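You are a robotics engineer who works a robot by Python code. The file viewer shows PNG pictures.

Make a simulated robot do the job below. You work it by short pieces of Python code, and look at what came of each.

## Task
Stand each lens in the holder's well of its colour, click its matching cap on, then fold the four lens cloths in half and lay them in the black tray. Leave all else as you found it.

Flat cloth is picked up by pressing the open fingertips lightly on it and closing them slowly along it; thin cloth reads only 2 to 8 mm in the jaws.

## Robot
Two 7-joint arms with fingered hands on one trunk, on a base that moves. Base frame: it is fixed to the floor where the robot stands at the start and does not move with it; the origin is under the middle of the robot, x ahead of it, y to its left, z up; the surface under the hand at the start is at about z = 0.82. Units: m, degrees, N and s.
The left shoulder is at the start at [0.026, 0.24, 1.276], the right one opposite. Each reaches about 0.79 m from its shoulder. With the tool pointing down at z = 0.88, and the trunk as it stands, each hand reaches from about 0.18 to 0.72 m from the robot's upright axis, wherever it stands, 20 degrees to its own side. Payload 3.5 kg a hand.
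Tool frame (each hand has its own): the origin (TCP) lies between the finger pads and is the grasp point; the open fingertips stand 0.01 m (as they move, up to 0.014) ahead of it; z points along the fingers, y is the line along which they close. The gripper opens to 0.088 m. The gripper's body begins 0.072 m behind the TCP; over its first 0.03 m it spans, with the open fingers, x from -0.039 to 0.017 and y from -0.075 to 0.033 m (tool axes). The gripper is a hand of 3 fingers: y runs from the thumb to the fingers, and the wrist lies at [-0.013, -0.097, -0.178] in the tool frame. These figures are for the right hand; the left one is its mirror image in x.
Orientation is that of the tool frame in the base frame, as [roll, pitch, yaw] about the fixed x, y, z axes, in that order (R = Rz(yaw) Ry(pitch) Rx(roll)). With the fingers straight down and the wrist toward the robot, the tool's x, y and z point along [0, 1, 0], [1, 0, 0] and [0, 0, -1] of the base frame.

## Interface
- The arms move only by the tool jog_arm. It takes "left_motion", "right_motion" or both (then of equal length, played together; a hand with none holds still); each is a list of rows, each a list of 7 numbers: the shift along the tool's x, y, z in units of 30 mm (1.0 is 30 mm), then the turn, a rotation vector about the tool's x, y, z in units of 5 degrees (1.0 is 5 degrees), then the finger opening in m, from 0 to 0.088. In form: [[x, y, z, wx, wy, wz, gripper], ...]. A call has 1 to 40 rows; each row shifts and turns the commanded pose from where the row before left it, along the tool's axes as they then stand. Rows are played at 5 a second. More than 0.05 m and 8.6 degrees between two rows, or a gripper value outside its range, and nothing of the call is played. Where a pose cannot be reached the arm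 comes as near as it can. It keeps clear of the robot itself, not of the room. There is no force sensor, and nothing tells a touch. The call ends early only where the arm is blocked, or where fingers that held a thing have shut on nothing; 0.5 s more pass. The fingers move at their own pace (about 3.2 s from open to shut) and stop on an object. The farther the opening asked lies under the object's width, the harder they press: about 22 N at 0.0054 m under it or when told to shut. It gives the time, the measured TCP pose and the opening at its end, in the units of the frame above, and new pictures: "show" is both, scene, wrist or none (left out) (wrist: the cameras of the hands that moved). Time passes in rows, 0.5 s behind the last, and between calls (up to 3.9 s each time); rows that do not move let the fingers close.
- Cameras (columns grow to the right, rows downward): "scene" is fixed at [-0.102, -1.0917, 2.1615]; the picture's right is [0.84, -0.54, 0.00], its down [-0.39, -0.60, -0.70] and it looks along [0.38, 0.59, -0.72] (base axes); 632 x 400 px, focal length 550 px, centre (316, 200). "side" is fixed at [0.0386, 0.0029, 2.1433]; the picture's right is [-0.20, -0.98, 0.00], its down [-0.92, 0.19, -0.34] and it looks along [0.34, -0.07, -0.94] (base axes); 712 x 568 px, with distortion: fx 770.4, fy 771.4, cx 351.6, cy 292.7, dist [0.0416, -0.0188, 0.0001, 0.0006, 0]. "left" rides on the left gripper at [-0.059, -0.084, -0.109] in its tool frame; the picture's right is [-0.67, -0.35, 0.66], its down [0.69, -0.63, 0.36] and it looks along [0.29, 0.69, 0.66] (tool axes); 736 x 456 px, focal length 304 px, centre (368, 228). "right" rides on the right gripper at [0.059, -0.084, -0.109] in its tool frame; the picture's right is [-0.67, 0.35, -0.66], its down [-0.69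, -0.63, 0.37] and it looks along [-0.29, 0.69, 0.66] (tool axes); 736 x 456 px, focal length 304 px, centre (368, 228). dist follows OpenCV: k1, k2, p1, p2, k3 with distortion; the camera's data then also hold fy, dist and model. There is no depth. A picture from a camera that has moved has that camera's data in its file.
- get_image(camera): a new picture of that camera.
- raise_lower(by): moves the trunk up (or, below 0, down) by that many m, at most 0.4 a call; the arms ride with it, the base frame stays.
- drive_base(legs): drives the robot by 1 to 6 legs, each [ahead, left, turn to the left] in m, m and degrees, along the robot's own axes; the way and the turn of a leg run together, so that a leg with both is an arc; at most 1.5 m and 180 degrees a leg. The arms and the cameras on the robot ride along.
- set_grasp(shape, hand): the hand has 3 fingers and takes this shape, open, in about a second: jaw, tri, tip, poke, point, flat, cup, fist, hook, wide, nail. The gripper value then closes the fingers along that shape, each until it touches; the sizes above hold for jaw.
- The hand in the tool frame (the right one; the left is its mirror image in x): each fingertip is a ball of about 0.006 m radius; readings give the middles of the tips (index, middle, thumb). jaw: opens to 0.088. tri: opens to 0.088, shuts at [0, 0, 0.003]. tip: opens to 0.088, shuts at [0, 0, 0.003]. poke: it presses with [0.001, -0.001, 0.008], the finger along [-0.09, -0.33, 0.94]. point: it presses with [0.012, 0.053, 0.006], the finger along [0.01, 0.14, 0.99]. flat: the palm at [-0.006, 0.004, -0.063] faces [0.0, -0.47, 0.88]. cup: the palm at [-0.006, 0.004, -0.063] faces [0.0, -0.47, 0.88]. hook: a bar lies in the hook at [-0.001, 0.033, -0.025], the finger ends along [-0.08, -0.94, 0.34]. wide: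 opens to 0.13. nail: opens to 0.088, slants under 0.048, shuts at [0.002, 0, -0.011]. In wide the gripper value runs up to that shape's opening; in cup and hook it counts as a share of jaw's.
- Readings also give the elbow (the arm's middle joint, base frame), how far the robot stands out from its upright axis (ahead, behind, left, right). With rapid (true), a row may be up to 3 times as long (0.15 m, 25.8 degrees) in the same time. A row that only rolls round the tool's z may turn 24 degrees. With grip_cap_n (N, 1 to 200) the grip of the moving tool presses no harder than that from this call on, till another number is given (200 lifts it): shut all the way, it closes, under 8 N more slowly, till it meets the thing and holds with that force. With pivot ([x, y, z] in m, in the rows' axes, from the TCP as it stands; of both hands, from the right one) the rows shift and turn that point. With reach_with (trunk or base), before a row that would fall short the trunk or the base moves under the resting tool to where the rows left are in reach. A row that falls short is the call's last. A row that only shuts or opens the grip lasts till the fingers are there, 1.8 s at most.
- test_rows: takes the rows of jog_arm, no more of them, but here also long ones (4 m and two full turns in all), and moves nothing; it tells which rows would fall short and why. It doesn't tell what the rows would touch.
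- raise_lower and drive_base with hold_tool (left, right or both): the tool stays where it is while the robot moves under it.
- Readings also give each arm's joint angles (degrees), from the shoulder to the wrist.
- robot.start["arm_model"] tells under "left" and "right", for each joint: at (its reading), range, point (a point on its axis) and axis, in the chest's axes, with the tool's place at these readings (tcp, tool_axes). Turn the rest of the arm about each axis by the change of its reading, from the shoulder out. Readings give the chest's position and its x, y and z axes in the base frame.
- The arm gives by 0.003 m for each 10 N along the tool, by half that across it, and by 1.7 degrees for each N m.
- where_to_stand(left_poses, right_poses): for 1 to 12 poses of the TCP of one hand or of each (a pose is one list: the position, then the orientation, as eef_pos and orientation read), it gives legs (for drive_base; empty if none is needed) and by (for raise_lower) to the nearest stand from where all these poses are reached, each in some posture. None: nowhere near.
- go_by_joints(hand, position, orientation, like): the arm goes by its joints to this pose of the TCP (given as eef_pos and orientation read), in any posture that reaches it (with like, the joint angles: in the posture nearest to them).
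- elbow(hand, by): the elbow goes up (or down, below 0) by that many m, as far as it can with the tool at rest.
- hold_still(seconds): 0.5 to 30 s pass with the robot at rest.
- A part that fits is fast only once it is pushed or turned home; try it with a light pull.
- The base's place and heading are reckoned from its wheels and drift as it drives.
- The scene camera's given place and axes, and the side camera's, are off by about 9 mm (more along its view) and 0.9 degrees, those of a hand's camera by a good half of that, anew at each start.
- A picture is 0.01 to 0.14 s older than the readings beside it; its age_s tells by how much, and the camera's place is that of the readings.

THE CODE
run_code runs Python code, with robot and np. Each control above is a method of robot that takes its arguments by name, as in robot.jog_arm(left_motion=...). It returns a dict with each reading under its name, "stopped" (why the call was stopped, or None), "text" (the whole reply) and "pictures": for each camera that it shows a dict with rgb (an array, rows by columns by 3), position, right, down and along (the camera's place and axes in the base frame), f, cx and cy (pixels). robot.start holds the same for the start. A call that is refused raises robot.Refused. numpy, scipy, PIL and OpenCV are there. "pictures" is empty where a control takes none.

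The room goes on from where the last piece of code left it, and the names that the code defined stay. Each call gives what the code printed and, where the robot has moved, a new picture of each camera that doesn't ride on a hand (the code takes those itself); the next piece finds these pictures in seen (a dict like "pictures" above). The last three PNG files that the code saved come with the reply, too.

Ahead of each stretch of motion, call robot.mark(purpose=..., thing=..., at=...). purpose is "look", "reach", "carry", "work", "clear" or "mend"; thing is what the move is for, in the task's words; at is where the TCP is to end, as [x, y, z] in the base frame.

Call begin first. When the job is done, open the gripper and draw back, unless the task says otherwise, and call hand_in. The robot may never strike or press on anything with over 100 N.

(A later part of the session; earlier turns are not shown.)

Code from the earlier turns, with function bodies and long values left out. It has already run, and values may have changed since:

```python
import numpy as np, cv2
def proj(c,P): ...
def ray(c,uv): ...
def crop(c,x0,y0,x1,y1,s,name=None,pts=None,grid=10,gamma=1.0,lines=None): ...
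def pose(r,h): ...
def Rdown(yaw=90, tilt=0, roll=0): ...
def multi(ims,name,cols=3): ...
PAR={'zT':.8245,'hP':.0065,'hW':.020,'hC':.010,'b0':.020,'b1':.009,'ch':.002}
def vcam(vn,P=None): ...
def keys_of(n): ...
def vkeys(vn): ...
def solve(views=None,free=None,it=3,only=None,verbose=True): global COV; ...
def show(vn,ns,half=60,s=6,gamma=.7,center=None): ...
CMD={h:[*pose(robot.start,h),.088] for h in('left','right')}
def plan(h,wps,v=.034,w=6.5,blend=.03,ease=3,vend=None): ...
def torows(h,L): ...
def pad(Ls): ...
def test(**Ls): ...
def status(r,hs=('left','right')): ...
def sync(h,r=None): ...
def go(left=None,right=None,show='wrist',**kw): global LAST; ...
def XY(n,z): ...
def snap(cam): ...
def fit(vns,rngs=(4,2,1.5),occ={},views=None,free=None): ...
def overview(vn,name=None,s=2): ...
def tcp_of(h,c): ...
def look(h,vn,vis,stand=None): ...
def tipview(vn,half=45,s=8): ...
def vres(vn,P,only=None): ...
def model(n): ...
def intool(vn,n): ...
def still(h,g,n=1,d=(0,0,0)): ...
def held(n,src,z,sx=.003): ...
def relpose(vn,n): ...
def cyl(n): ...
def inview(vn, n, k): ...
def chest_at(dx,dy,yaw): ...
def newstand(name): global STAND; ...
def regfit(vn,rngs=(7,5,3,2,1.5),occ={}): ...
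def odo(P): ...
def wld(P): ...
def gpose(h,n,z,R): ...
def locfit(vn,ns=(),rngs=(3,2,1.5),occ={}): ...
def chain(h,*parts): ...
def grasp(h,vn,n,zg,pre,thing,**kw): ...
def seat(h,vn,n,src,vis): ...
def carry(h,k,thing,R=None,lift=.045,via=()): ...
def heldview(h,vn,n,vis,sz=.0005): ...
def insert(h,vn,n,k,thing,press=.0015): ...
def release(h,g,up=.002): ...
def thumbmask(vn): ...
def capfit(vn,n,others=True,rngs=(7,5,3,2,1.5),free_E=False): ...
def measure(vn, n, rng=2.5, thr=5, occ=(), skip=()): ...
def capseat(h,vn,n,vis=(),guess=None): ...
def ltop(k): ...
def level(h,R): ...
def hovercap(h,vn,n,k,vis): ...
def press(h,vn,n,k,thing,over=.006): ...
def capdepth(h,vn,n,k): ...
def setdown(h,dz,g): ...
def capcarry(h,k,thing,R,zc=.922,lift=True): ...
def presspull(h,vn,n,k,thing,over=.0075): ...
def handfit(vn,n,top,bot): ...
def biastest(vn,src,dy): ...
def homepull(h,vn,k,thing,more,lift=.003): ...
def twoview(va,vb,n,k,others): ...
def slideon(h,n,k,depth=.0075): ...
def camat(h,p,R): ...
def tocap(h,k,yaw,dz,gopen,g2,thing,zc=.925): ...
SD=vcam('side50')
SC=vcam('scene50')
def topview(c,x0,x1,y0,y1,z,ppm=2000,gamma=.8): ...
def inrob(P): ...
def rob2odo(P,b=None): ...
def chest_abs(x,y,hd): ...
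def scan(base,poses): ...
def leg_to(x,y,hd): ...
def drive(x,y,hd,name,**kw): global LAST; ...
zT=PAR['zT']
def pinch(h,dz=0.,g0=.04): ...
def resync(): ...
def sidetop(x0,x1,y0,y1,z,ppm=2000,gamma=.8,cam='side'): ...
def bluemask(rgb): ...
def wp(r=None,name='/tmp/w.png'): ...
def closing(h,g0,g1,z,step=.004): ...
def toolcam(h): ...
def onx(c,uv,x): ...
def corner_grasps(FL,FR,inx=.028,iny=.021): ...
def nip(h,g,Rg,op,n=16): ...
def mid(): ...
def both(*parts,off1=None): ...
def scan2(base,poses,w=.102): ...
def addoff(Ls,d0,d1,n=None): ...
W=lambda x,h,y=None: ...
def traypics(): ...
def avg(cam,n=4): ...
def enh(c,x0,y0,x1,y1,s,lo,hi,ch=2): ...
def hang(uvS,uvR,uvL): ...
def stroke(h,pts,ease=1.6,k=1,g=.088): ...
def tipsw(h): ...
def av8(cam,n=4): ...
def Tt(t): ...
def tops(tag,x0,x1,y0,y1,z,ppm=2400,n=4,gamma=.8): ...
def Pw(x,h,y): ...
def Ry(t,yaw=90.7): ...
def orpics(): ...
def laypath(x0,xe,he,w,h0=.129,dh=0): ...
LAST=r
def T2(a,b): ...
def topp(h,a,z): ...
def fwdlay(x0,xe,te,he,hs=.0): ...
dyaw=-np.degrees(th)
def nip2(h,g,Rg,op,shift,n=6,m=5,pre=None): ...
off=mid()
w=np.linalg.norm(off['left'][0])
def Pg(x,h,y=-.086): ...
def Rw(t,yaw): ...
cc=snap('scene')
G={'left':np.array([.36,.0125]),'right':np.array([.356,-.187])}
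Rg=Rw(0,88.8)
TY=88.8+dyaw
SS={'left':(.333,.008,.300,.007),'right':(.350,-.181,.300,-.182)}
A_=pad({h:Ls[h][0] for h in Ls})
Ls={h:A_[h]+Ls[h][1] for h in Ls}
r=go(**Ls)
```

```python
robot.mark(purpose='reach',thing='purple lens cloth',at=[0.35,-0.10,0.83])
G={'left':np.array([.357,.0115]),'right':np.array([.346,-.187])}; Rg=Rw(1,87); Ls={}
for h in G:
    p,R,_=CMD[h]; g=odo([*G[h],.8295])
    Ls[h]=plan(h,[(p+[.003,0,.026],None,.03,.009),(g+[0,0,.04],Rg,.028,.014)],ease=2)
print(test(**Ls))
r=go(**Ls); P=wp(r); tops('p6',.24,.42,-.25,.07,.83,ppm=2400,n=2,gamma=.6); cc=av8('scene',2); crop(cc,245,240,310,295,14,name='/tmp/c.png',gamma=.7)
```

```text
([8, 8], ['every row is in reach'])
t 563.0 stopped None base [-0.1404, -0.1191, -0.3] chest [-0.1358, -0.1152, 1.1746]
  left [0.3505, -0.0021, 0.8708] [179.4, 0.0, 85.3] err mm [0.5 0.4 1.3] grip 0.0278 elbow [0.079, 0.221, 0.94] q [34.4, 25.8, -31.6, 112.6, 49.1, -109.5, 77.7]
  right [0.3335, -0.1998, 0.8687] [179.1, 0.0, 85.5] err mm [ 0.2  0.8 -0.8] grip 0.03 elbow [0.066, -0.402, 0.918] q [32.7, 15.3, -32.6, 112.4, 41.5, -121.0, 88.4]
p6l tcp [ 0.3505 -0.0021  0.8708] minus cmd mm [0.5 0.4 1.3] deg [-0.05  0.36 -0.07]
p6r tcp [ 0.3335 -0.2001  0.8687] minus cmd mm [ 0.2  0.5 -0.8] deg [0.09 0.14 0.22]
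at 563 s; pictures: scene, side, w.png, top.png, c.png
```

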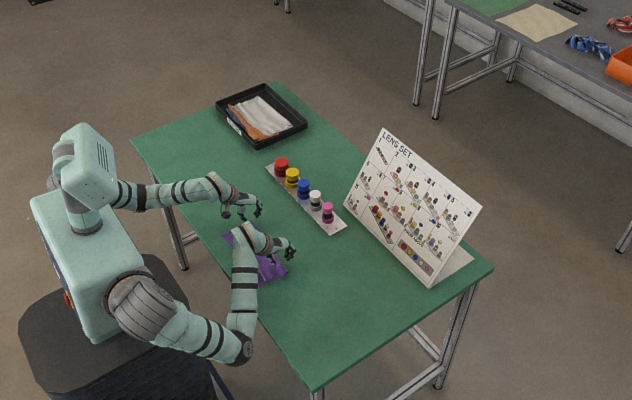

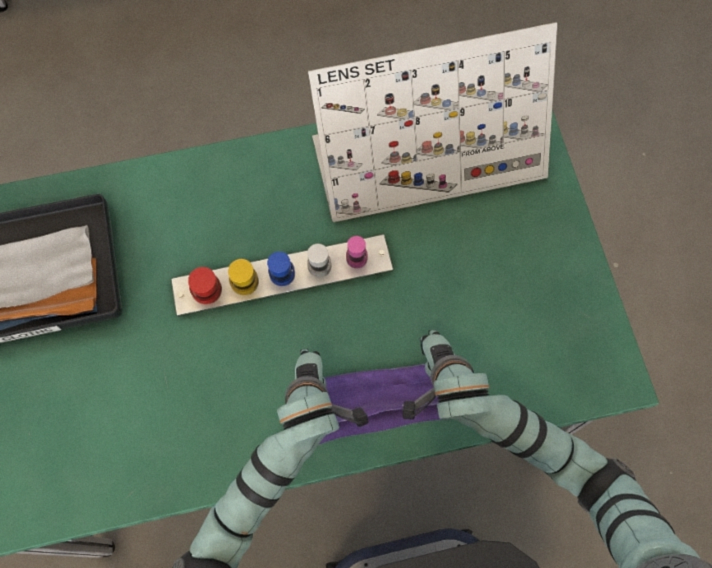

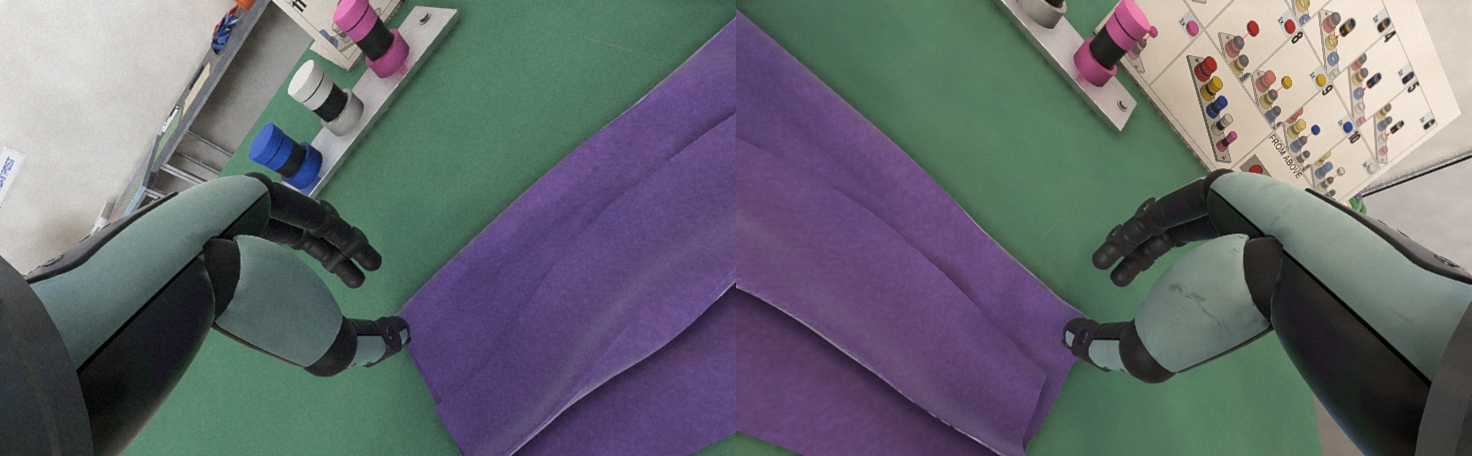

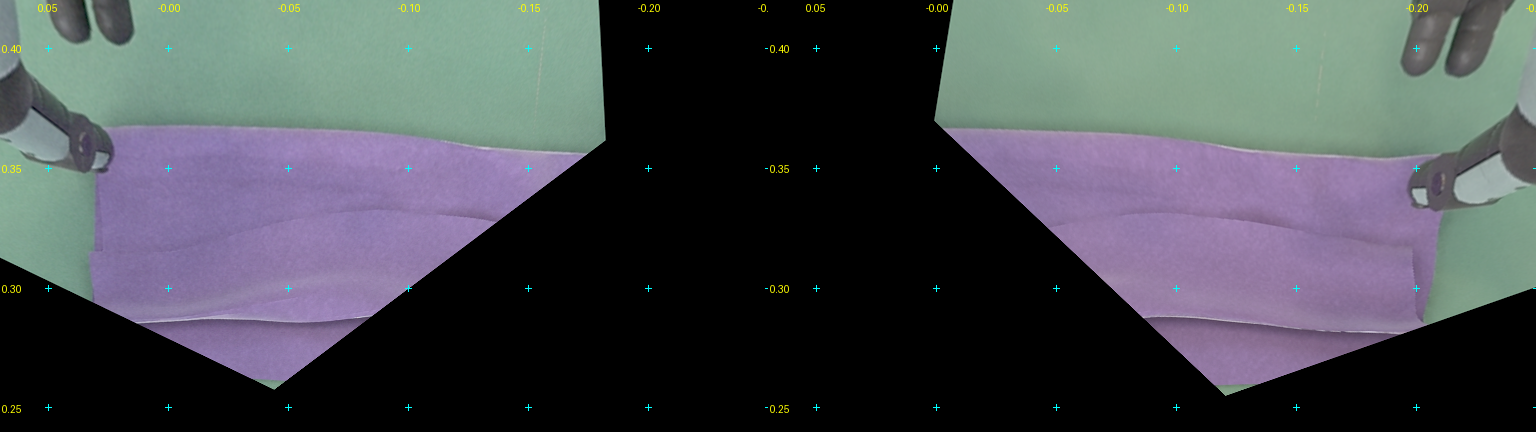

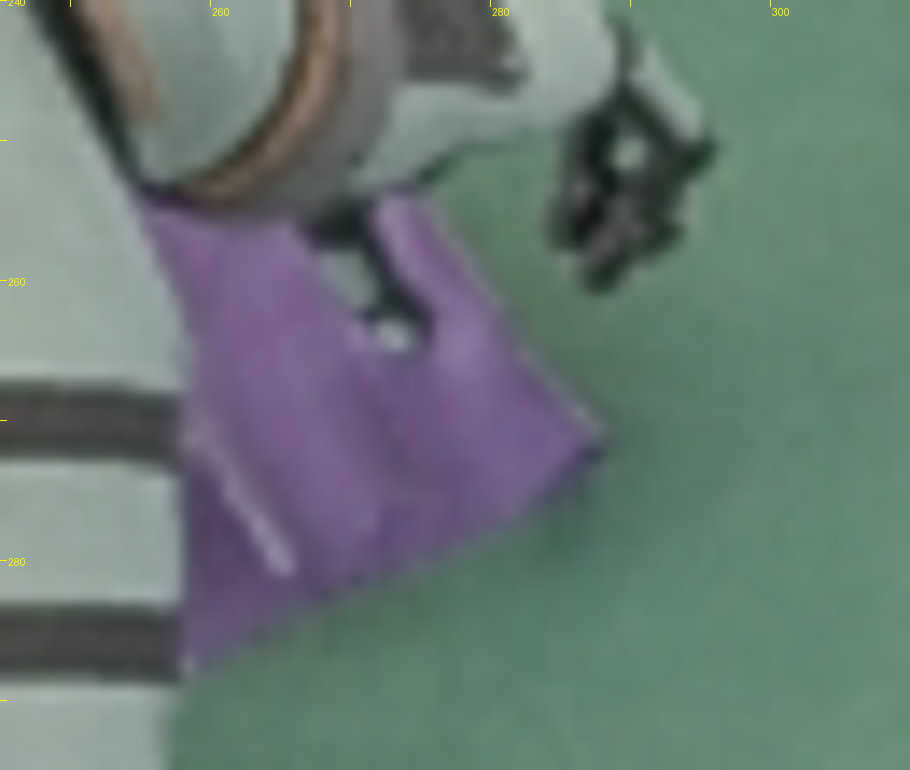

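```python
Ls={}
for h,(x,y,op,sh,t) in {'left':(.357,.0105,.027,0.,2),'right':(.3465,-.188,.031,.013,1)}.items():
    Ls[h]=nip2(h,odo([x,y,.8294]),Rw(t,87),op,np.array([sh,-.06*sh,0]),n=6,m=5)
print(test(**Ls))
r=go(**Ls,grip_cap_n=7); P=wp(r); tops('p7',.24,.42,-.25,.07,.83,ppm=2400,n=1,gamma=.6)
multi([crop(P['left'],330,210,470,350,6,gamma=.6),crop(P['right'],270,210,410,350,6,gamma=.6)],'/tmp/a.png',2); print(LAST['left_fingertips'],LAST['right_fingertips'])
```

```text
([18, 18], ['every row is in reach'])
t 566.8 stopped None base [-0.1404, -0.1191, -0.3] chest [-0.1374, -0.1152, 1.1747]
  left [0.3499, -0.0034, 0.8318] [178.4, 0.2, 85.2] err mm [-0.1  0.1  2.4] grip 0.0 elbow [0.065, 0.226, 0.932] q [31.7, 26.5, -35.2, 108.9, 41.2, -99.0, 74.9]
  right [0.3463, -0.2012, 0.8306] [179.2, -0.1, 85.5] err mm [-0.4  1.2  1.2] grip 0.0015 elbow [0.068, -0.416, 0.922] q [33.1, 18.4, -36.5, 105.7, 37.0, -109.1, 86.5]
p7l tcp [ 0.3498 -0.0033  0.8318] minus cmd mm [-0.1  0.2  2.4] deg [-0.18  0.35 -0.1 ]
p7r tcp [ 0.3462 -0.2012  0.8306] minus cmd mm [-0.5  1.1  1.2] deg [0.2  0.2  0.24]
[[-0.0052, 0.0028, 0.004], [0.009, 0.0025, 0.0042], [-0.0002, -0.0075, 0.0037]] [[0.0043, -0.001, 0.0019], [-0.0096, -0.0027, 0.0032], [-0.0003, -0.0136, 0.002]]
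at 567 s; pictures: scene, side, w.png, top.png, a.png
```

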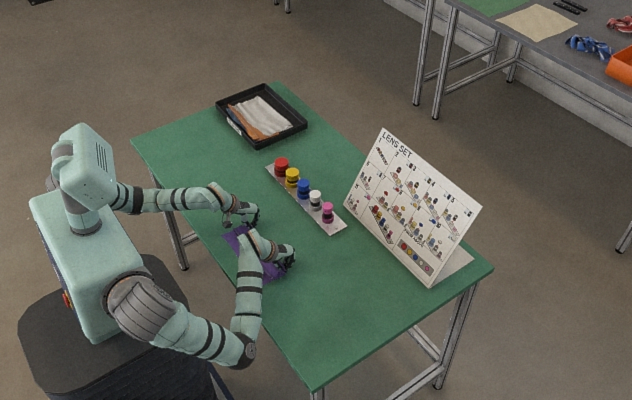

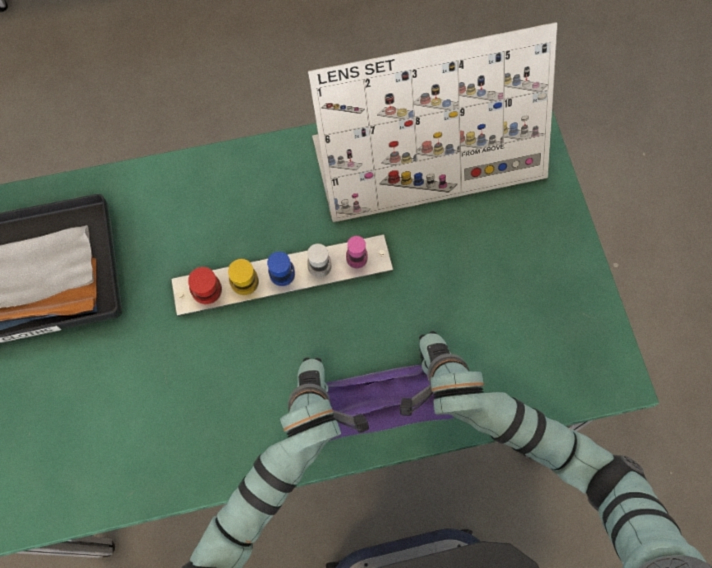

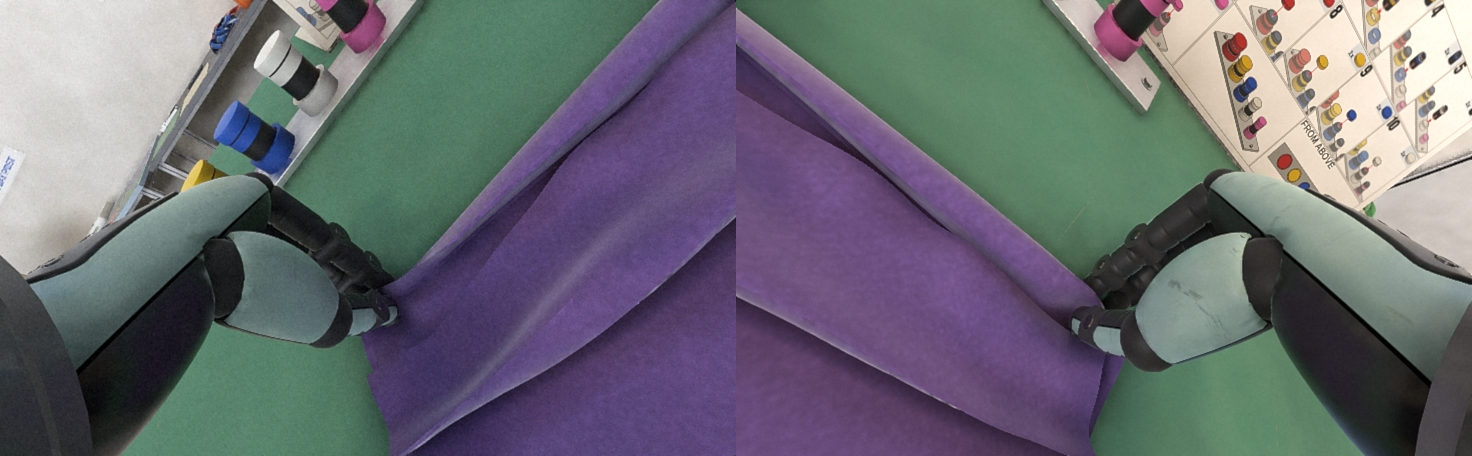

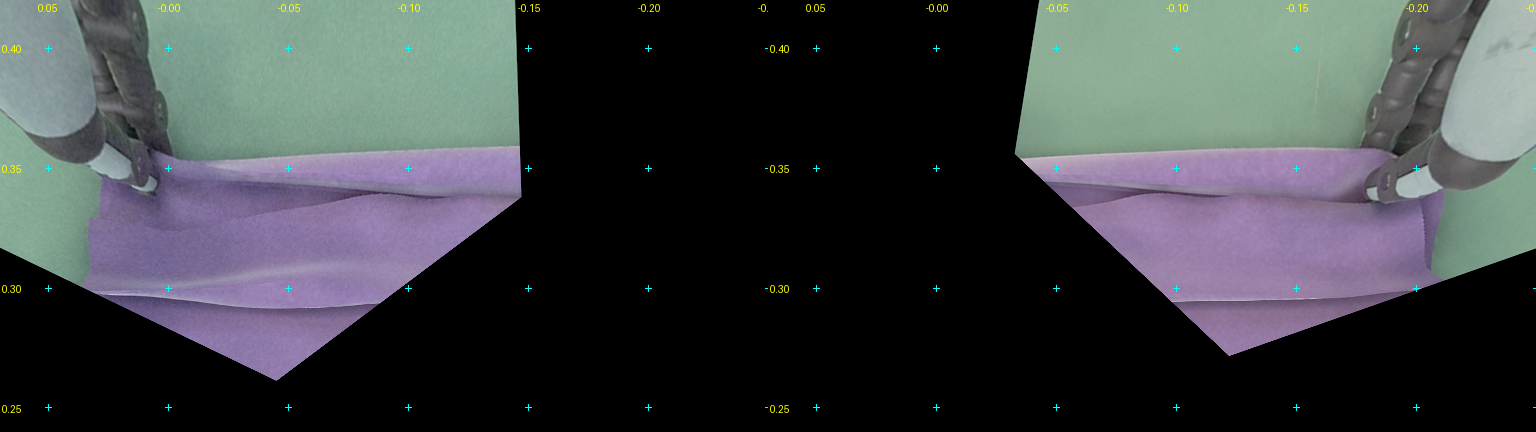

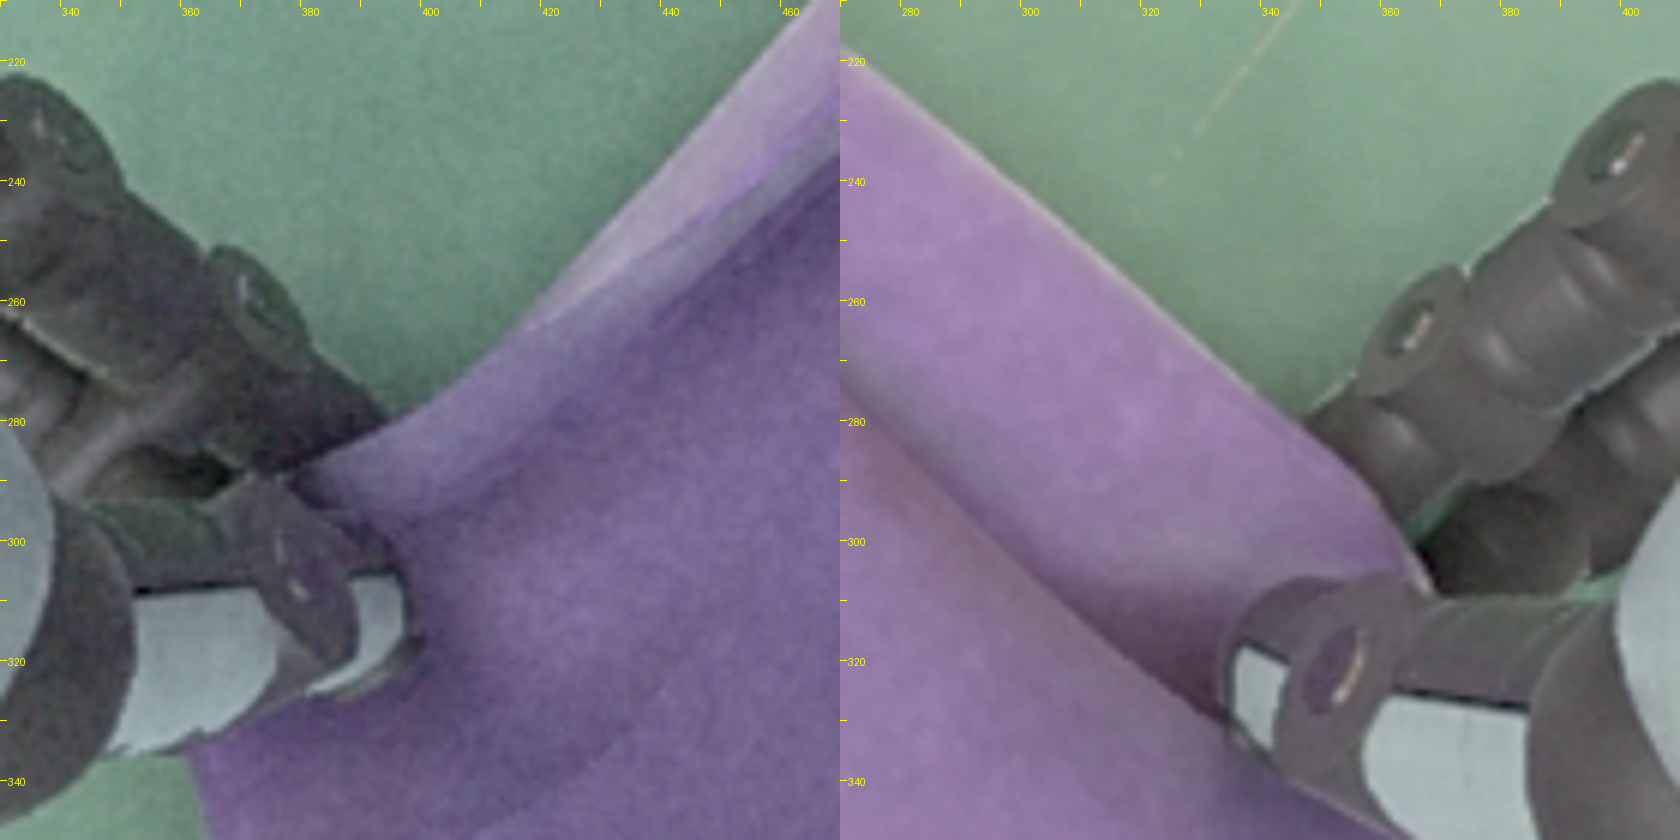

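```python
robot.mark(purpose='carry',thing='purple lens cloth',at=[0.70,0.48,0.85])
off=mid(); c=CMD['mid'][0].copy(); w=np.linalg.norm(off['left'][0]); print(c,w,off['left'][0])
Ls=both(([(c+[0,0,.018],Rdown(85.8,2),0,.006),(c+[.002,0,.07],Rdown(87,5),0,.012),(c+[.012,.001,.13],Rdown(88.5,10),0,.015),(np.array([.392,-.10,1.005]),Rdown(89.5,16),0,.017)],dict(ease=2.5)),off1={'left':[w,0,0],'right':[-w,0,0]})
print(test(**Ls))
r=go(**Ls); P=wp(r); cs,cc=snap('side'),snap('scene')
multi([crop(cs,260,280,500,430,4,gamma=.7),crop(cc,225,165,335,280,6,gamma=.7)],'/tmp/o.png',2)
multi([crop(P['left'],360,200,620,456,3,gamma=.6),crop(P['right'],130,200,400,456,3,gamma=.6)],'/tmp/a.png',2)
```

```text
[ 0.3484 -0.1029  0.8294] 0.09945977507937272 [ 0.0992 -0.0065 -0.0002]
([17, 17], ['every row is in reach'])
t 570.8 stopped None base [-0.1404, -0.1191, -0.3] chest [-0.1351, -0.115, 1.1747]
  left [0.3938, -0.0001, 1.0059] [163.9, -0.1, 89.6] err mm [0.9 0.4 0.9] grip 0.0 elbow [0.126, 0.2, 0.972] q [44.9, 23.6, -24.5, 118.5, 48.3, -120.7, 82.4]
  right [0.3918, -0.1992, 1.0046] [164.5, 0.0, 89.6] err mm [ 0.7  0.3 -0.4] grip 0.0 elbow [0.13, -0.398, 0.968] q [46.8, 17.1, -26.5, 115.5, 45.1, -124.1, 84.3]
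at 571 s; pictures: scene, side, w.png, o.png, a.png
```

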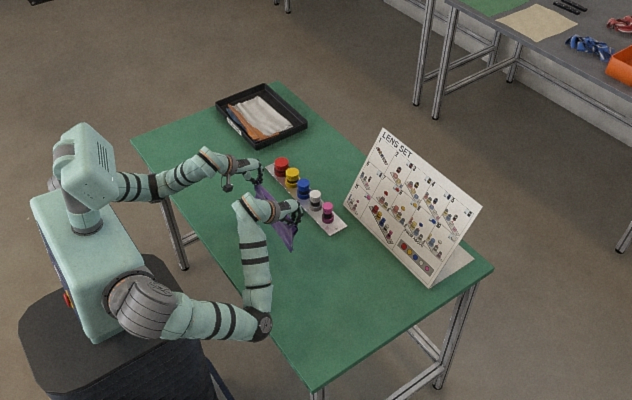

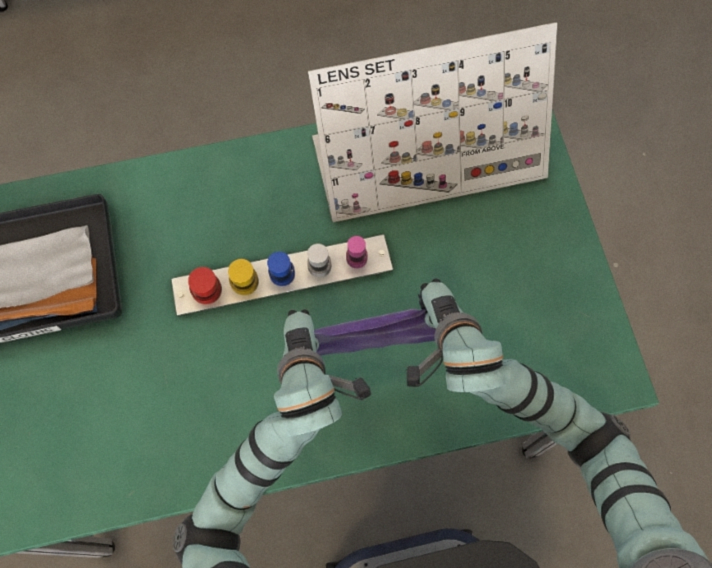

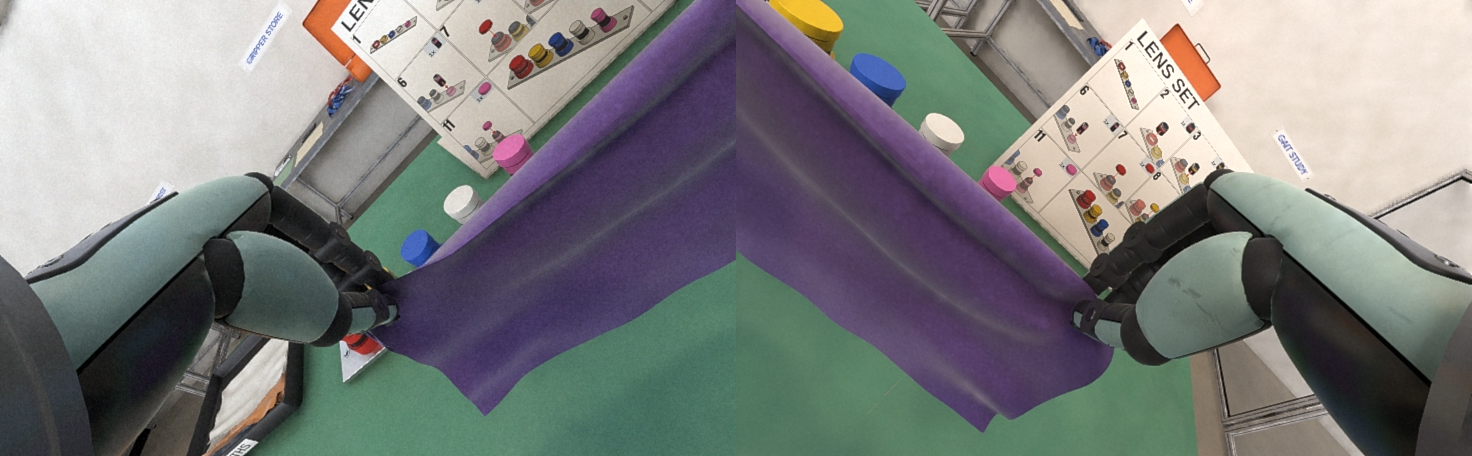

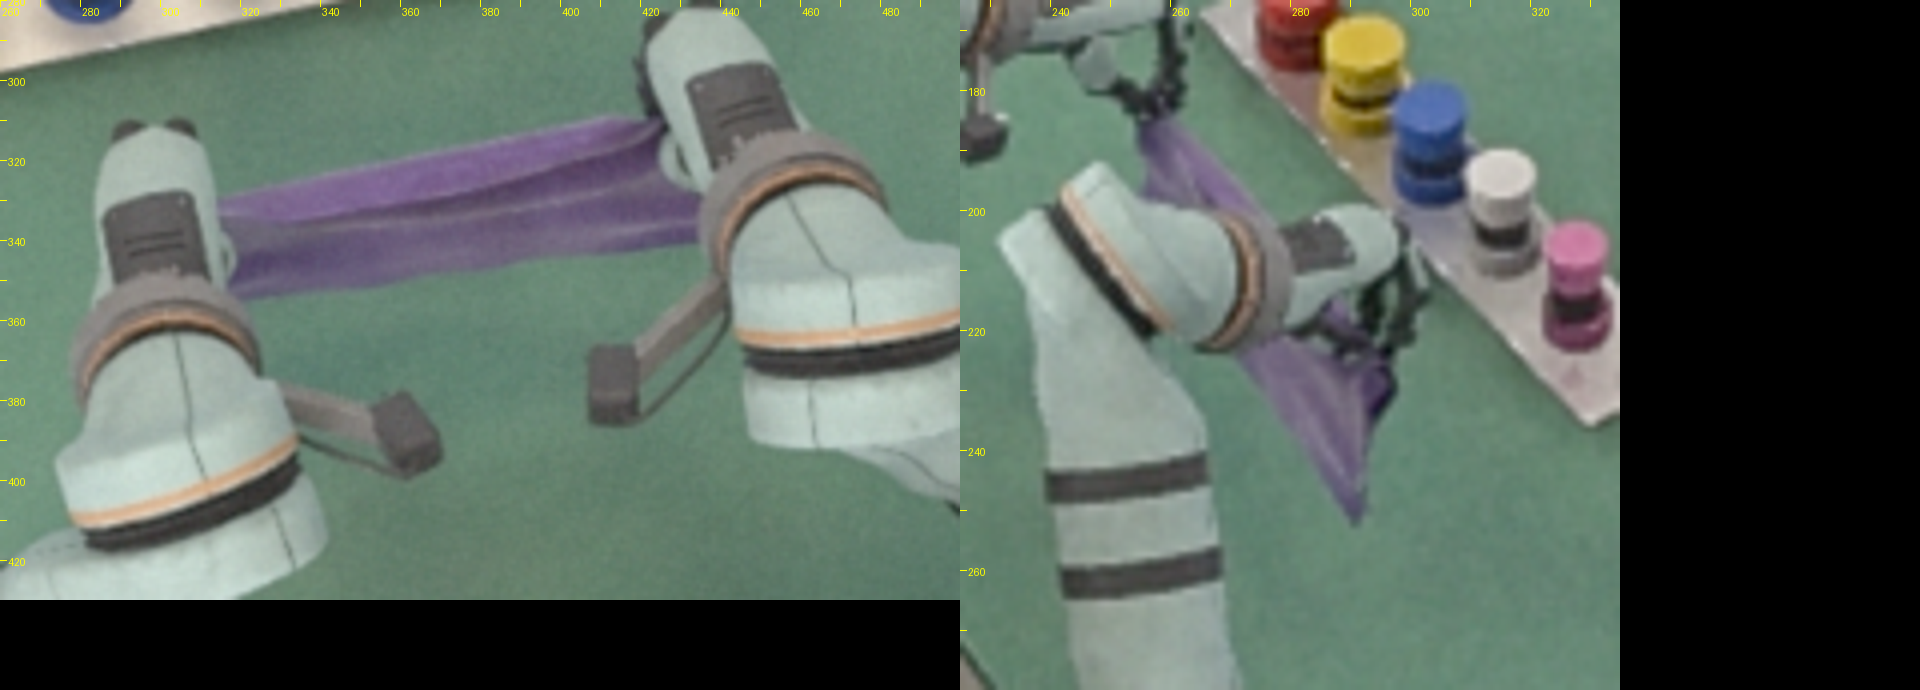

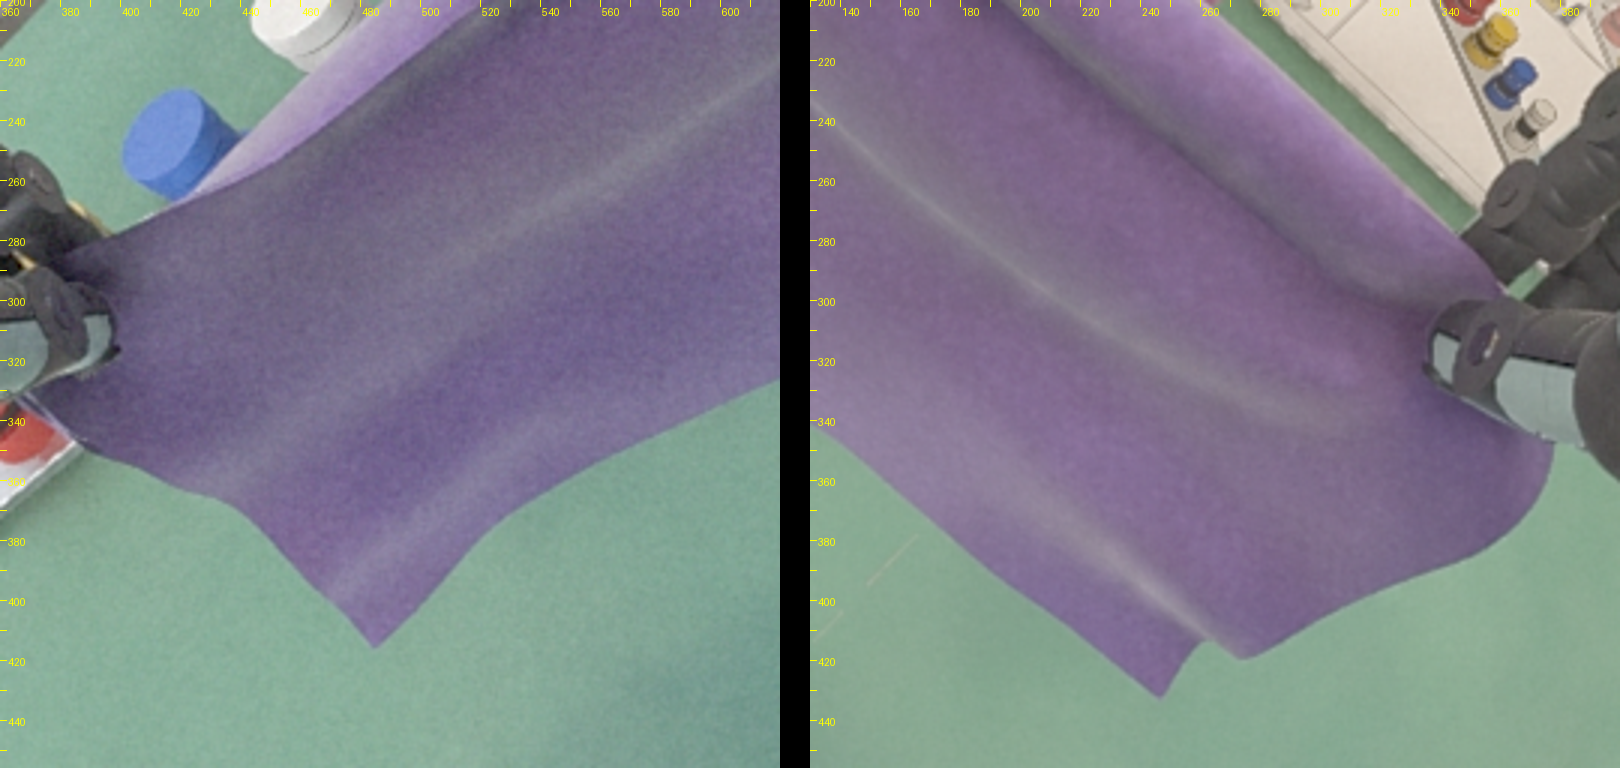

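```python
look('left','hL5',[]); look('right','hR5',[]); vl,vr=vcam('hL5'),vcam('hR5')
pr=wld(pose(LAST,'right')[0]); pl=wld(pose(LAST,'left')[0])
P,e=T2((vr,(246.5,432.5)),(SC,(291,252.5))); print(P,P-pr,e)
for dy in(.015,.02,.025):
    d=ray(vl,(485,416))[0]; p=vl['position']+d*(pl[1]+dy-vl['position'][1])/d[1]; print('L',p-pl, proj(SD,p))
    d=ray(vr,(246.5,432.5))[0]; p=vr['position']+d*(pr[1]-dy-vr['position'][1])/d[1]; print('R',p-pr,proj(SC,p))
cc=av8('scene',4); crop(cc,275,215,305,258,22,name='/tmp/c.png',gamma=.6)
```

```text
hL5 tcp [ 0.3936 -0.0004  1.0055] minus cmd mm [0.7 0.1 0.5] deg [0.09 0.34 0.1 ]
hR5 tcp [ 0.3918 -0.1994  1.0041] minus cmd mm [ 0.7  0.1 -0.9] deg [0.02 0.13 0.04]
[ 0.3756 -0.2056  0.8987] [-0.0289 -0.0216 -0.1059] [0.3 0. ]
L [-0.0255  0.015  -0.0958] [[299.4767 365.4286]]
R [-0.0351 -0.015  -0.0902] [[287.7713 248.6299]]
L [-0.0203  0.02   -0.1073] [[296.4591 364.8145]]
R [-0.0303 -0.02   -0.102 ] [[290.2567 251.5117]]
L [-0.0152  0.025  -0.1188] [[293.4984 364.212 ]]
R [-0.0255 -0.025  -0.1138] [[292.7194 254.3674]]
at 571 s; pictures: c.png
```

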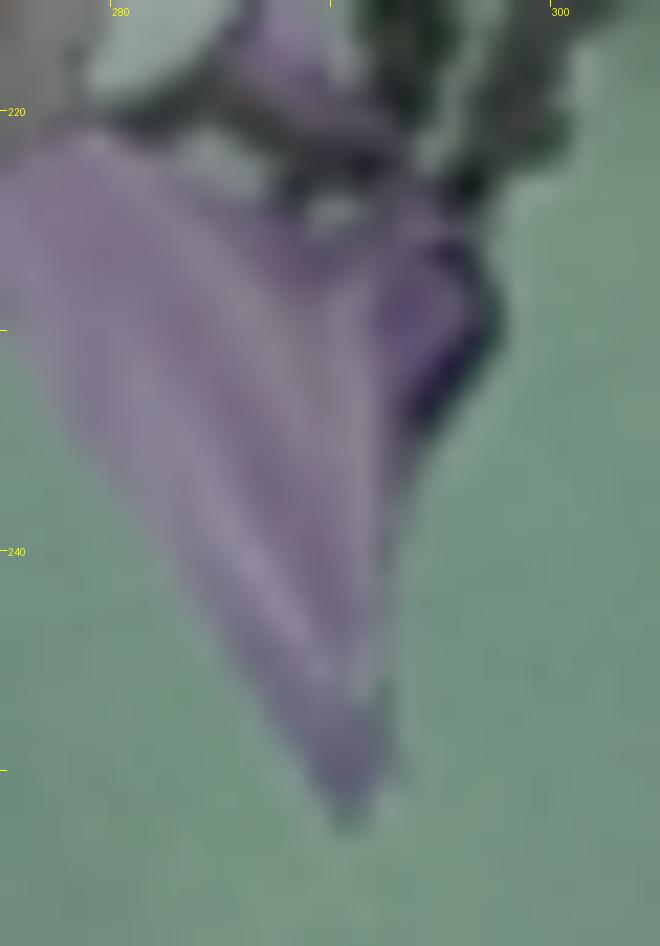

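```python
tg=odo([-.028,.467,0]); print(tg)
r=drive(float(tg[0]),float(tg[1]),-.7,'H')
for h in('left','right'): CMD[h][2]=0
wp(); tops('h1',.50,.82,.30,.70,.851,ppm=1800,n=1); traypics()
ims=[topview(vcam(v),.72,.82,.30,.70,.851,3600) for v in('hL2','h1l','hR2','h1r')]
multi(ims,'/tmp/a.png',1)
```

```text
[-0.0217  0.464   0.    ]
t 574.9 stopped None base [-0.0235, 0.4654, -1.0] chest [-0.018, 0.469, 1.1747]
  left [0.5121, 0.5776, 1.0051] [163.9, -0.1, 88.9] err mm [0. 0. 0.] grip 0.0 elbow [0.246, 0.7811, 0.971] q [44.8, 23.6, -24.5, 118.5, 48.2, -120.6, 82.4]
  right [0.508, 0.3788, 1.0041] [164.6, 0.0, 88.9] err mm [0. 0. 0.] grip 0.0 elbow [0.244, 0.183, 0.968] q [46.8, 17.1, -26.5, 115.4, 45.1, -124.1, 84.4]
h1l tcp [0.5117 0.5767 1.0054] minus cmd mm [-0.4 -0.9  0.3] deg [-0.01 -0.06  0.01]
h1r tcp [0.5077 0.3779 1.0044] minus cmd mm [-0.3 -0.9  0.3] deg [ 0.04  0.02 -0.01]
at 575 s; pictures: scene, side, top.png, tr.png, a.png
```

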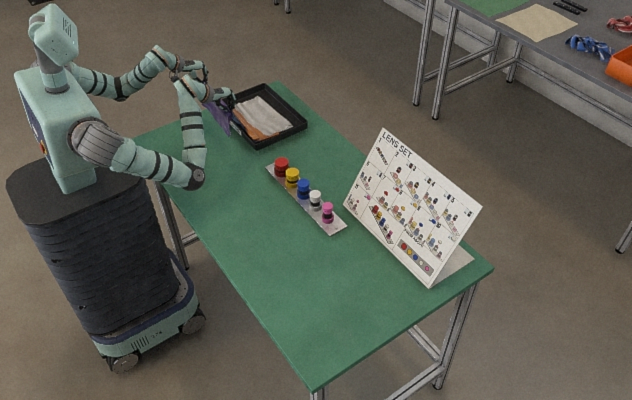

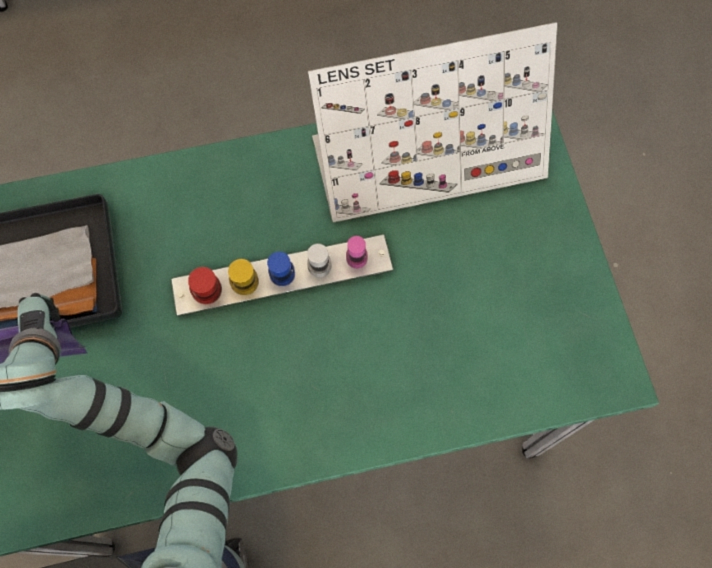

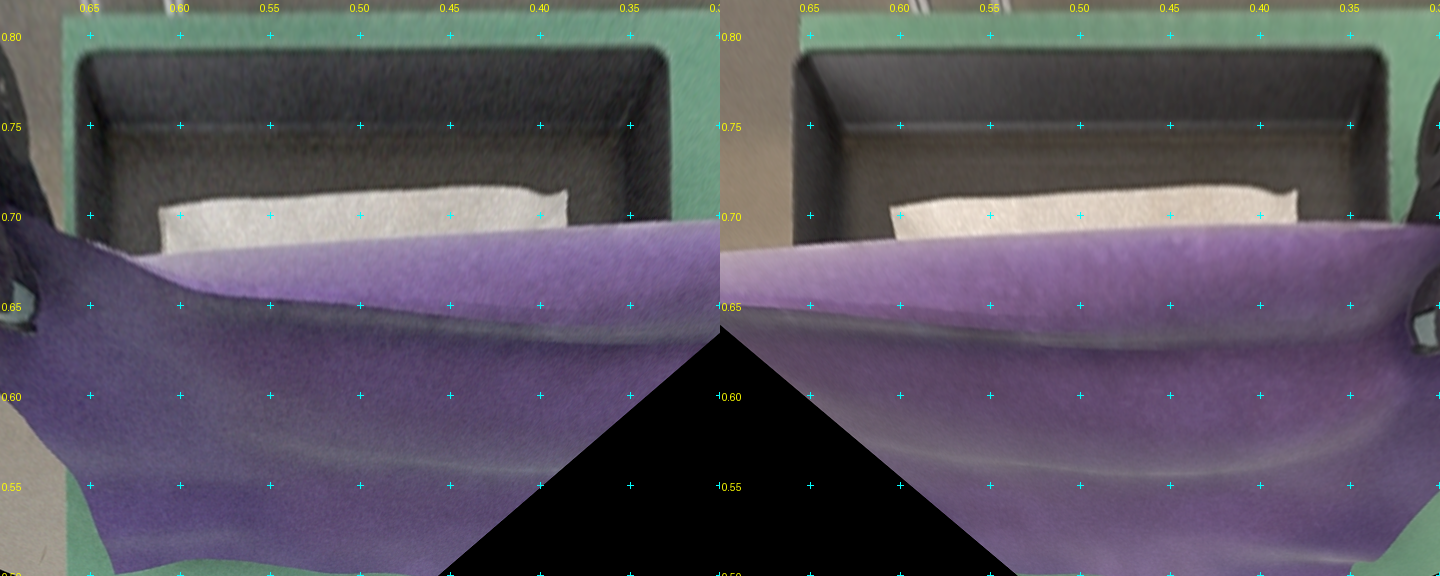

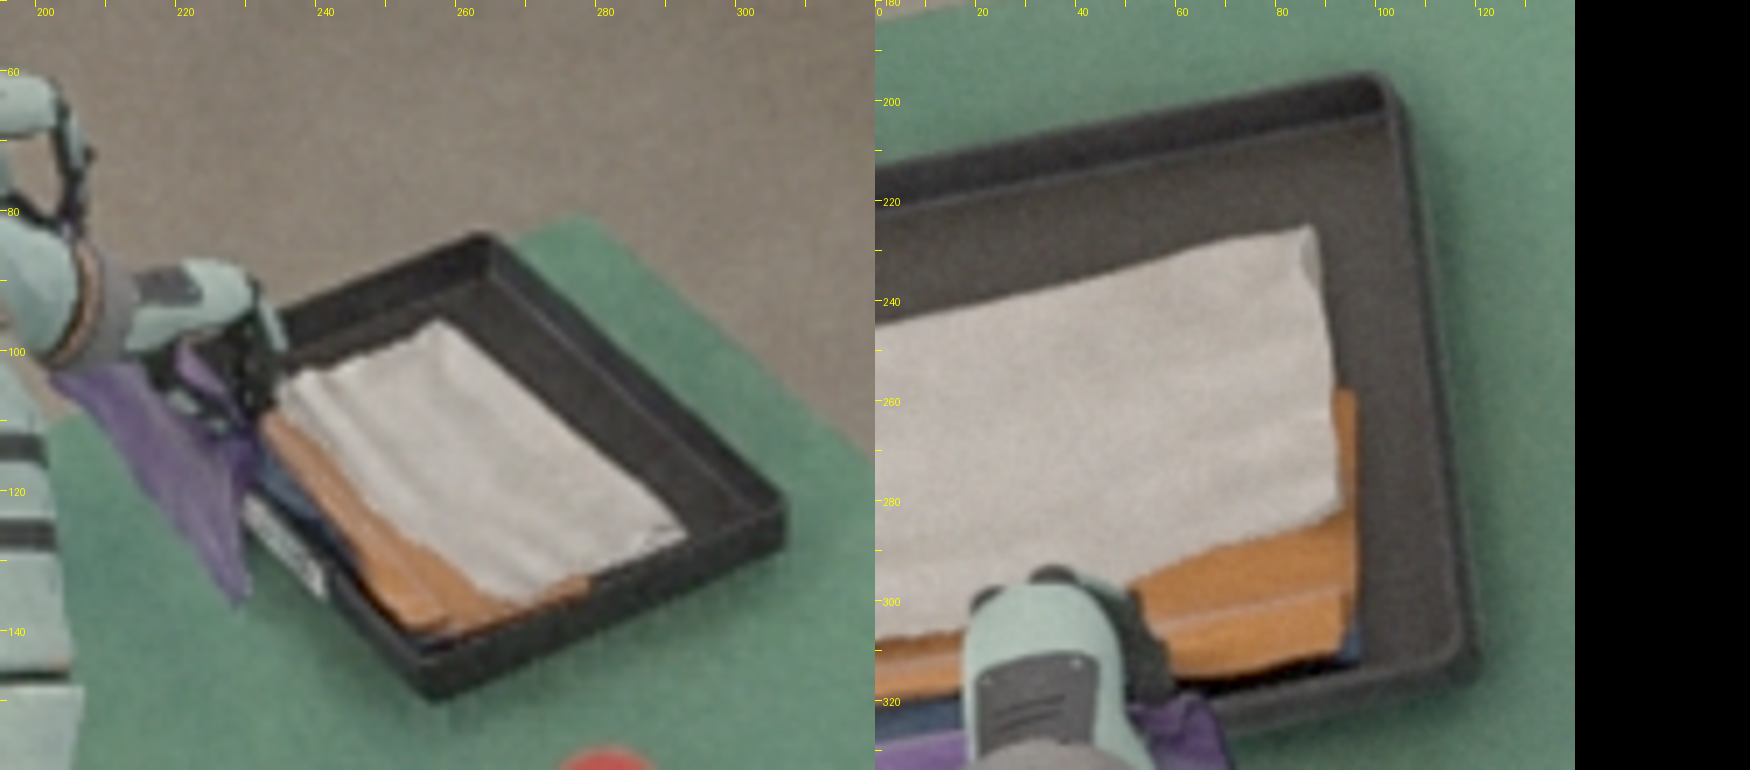

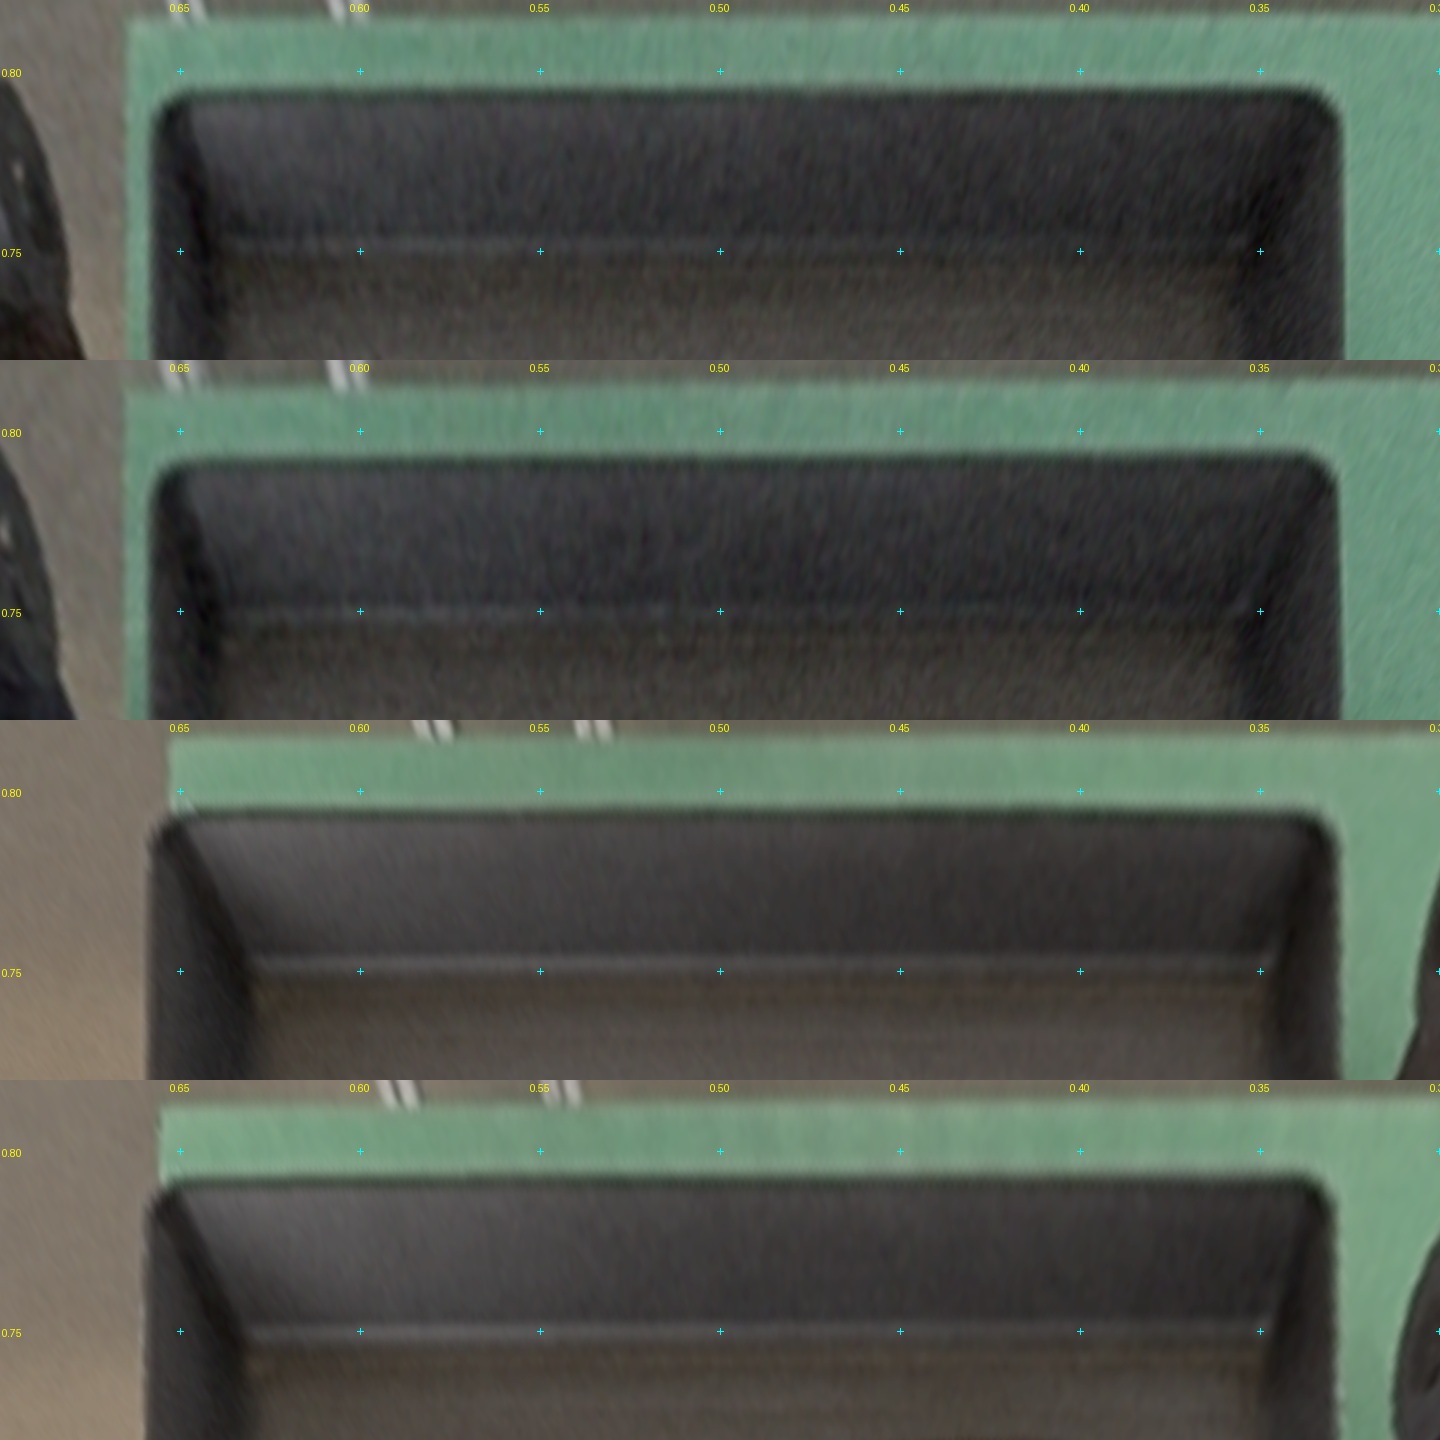

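```python
PAR['SH0']+=.0013; TY=88.8; YC=.494
resync(); off=mid(); w=np.linalg.norm(off['left'][0]); print(CMD['mid'][0],w)
Ls=fwdlay(.608,.718,15,.026,.006); print(test(**Ls))
assert 'every row is in reach' in test(**Ls)[1][0]
r=go(**Ls); wp(r); traypics()
```

```text
[0.5099 0.4783 1.005 ] 0.09949690574029642
([26, 26], ['every row is in reach'])
t 581.1 stopped None base [-0.0235, 0.4652, -1.0] chest [-0.0166, 0.4682, 1.1741]
  left [0.7277, 0.5679, 0.8499] [164.7, -0.3, 88.9] err mm [ 2.1 -1.  -0.6] grip 0.0 elbow [0.319, 0.675, 1.064] q [71.1, 11.5, -40.1, 27.6, 27.2, -40.9, 52.3]
  right [0.7243, 0.3696, 0.8499] [165.4, 0.1, 88.6] err mm [ 2.9 -0.3 -0.6] grip 0.0 elbow [0.315, 0.305, 1.095] q [79.5, 3.4, -44.0, 7.9, 31.0, -32.0, 49.0]
at 581 s; pictures: scene, side, w.png, tr.png
```

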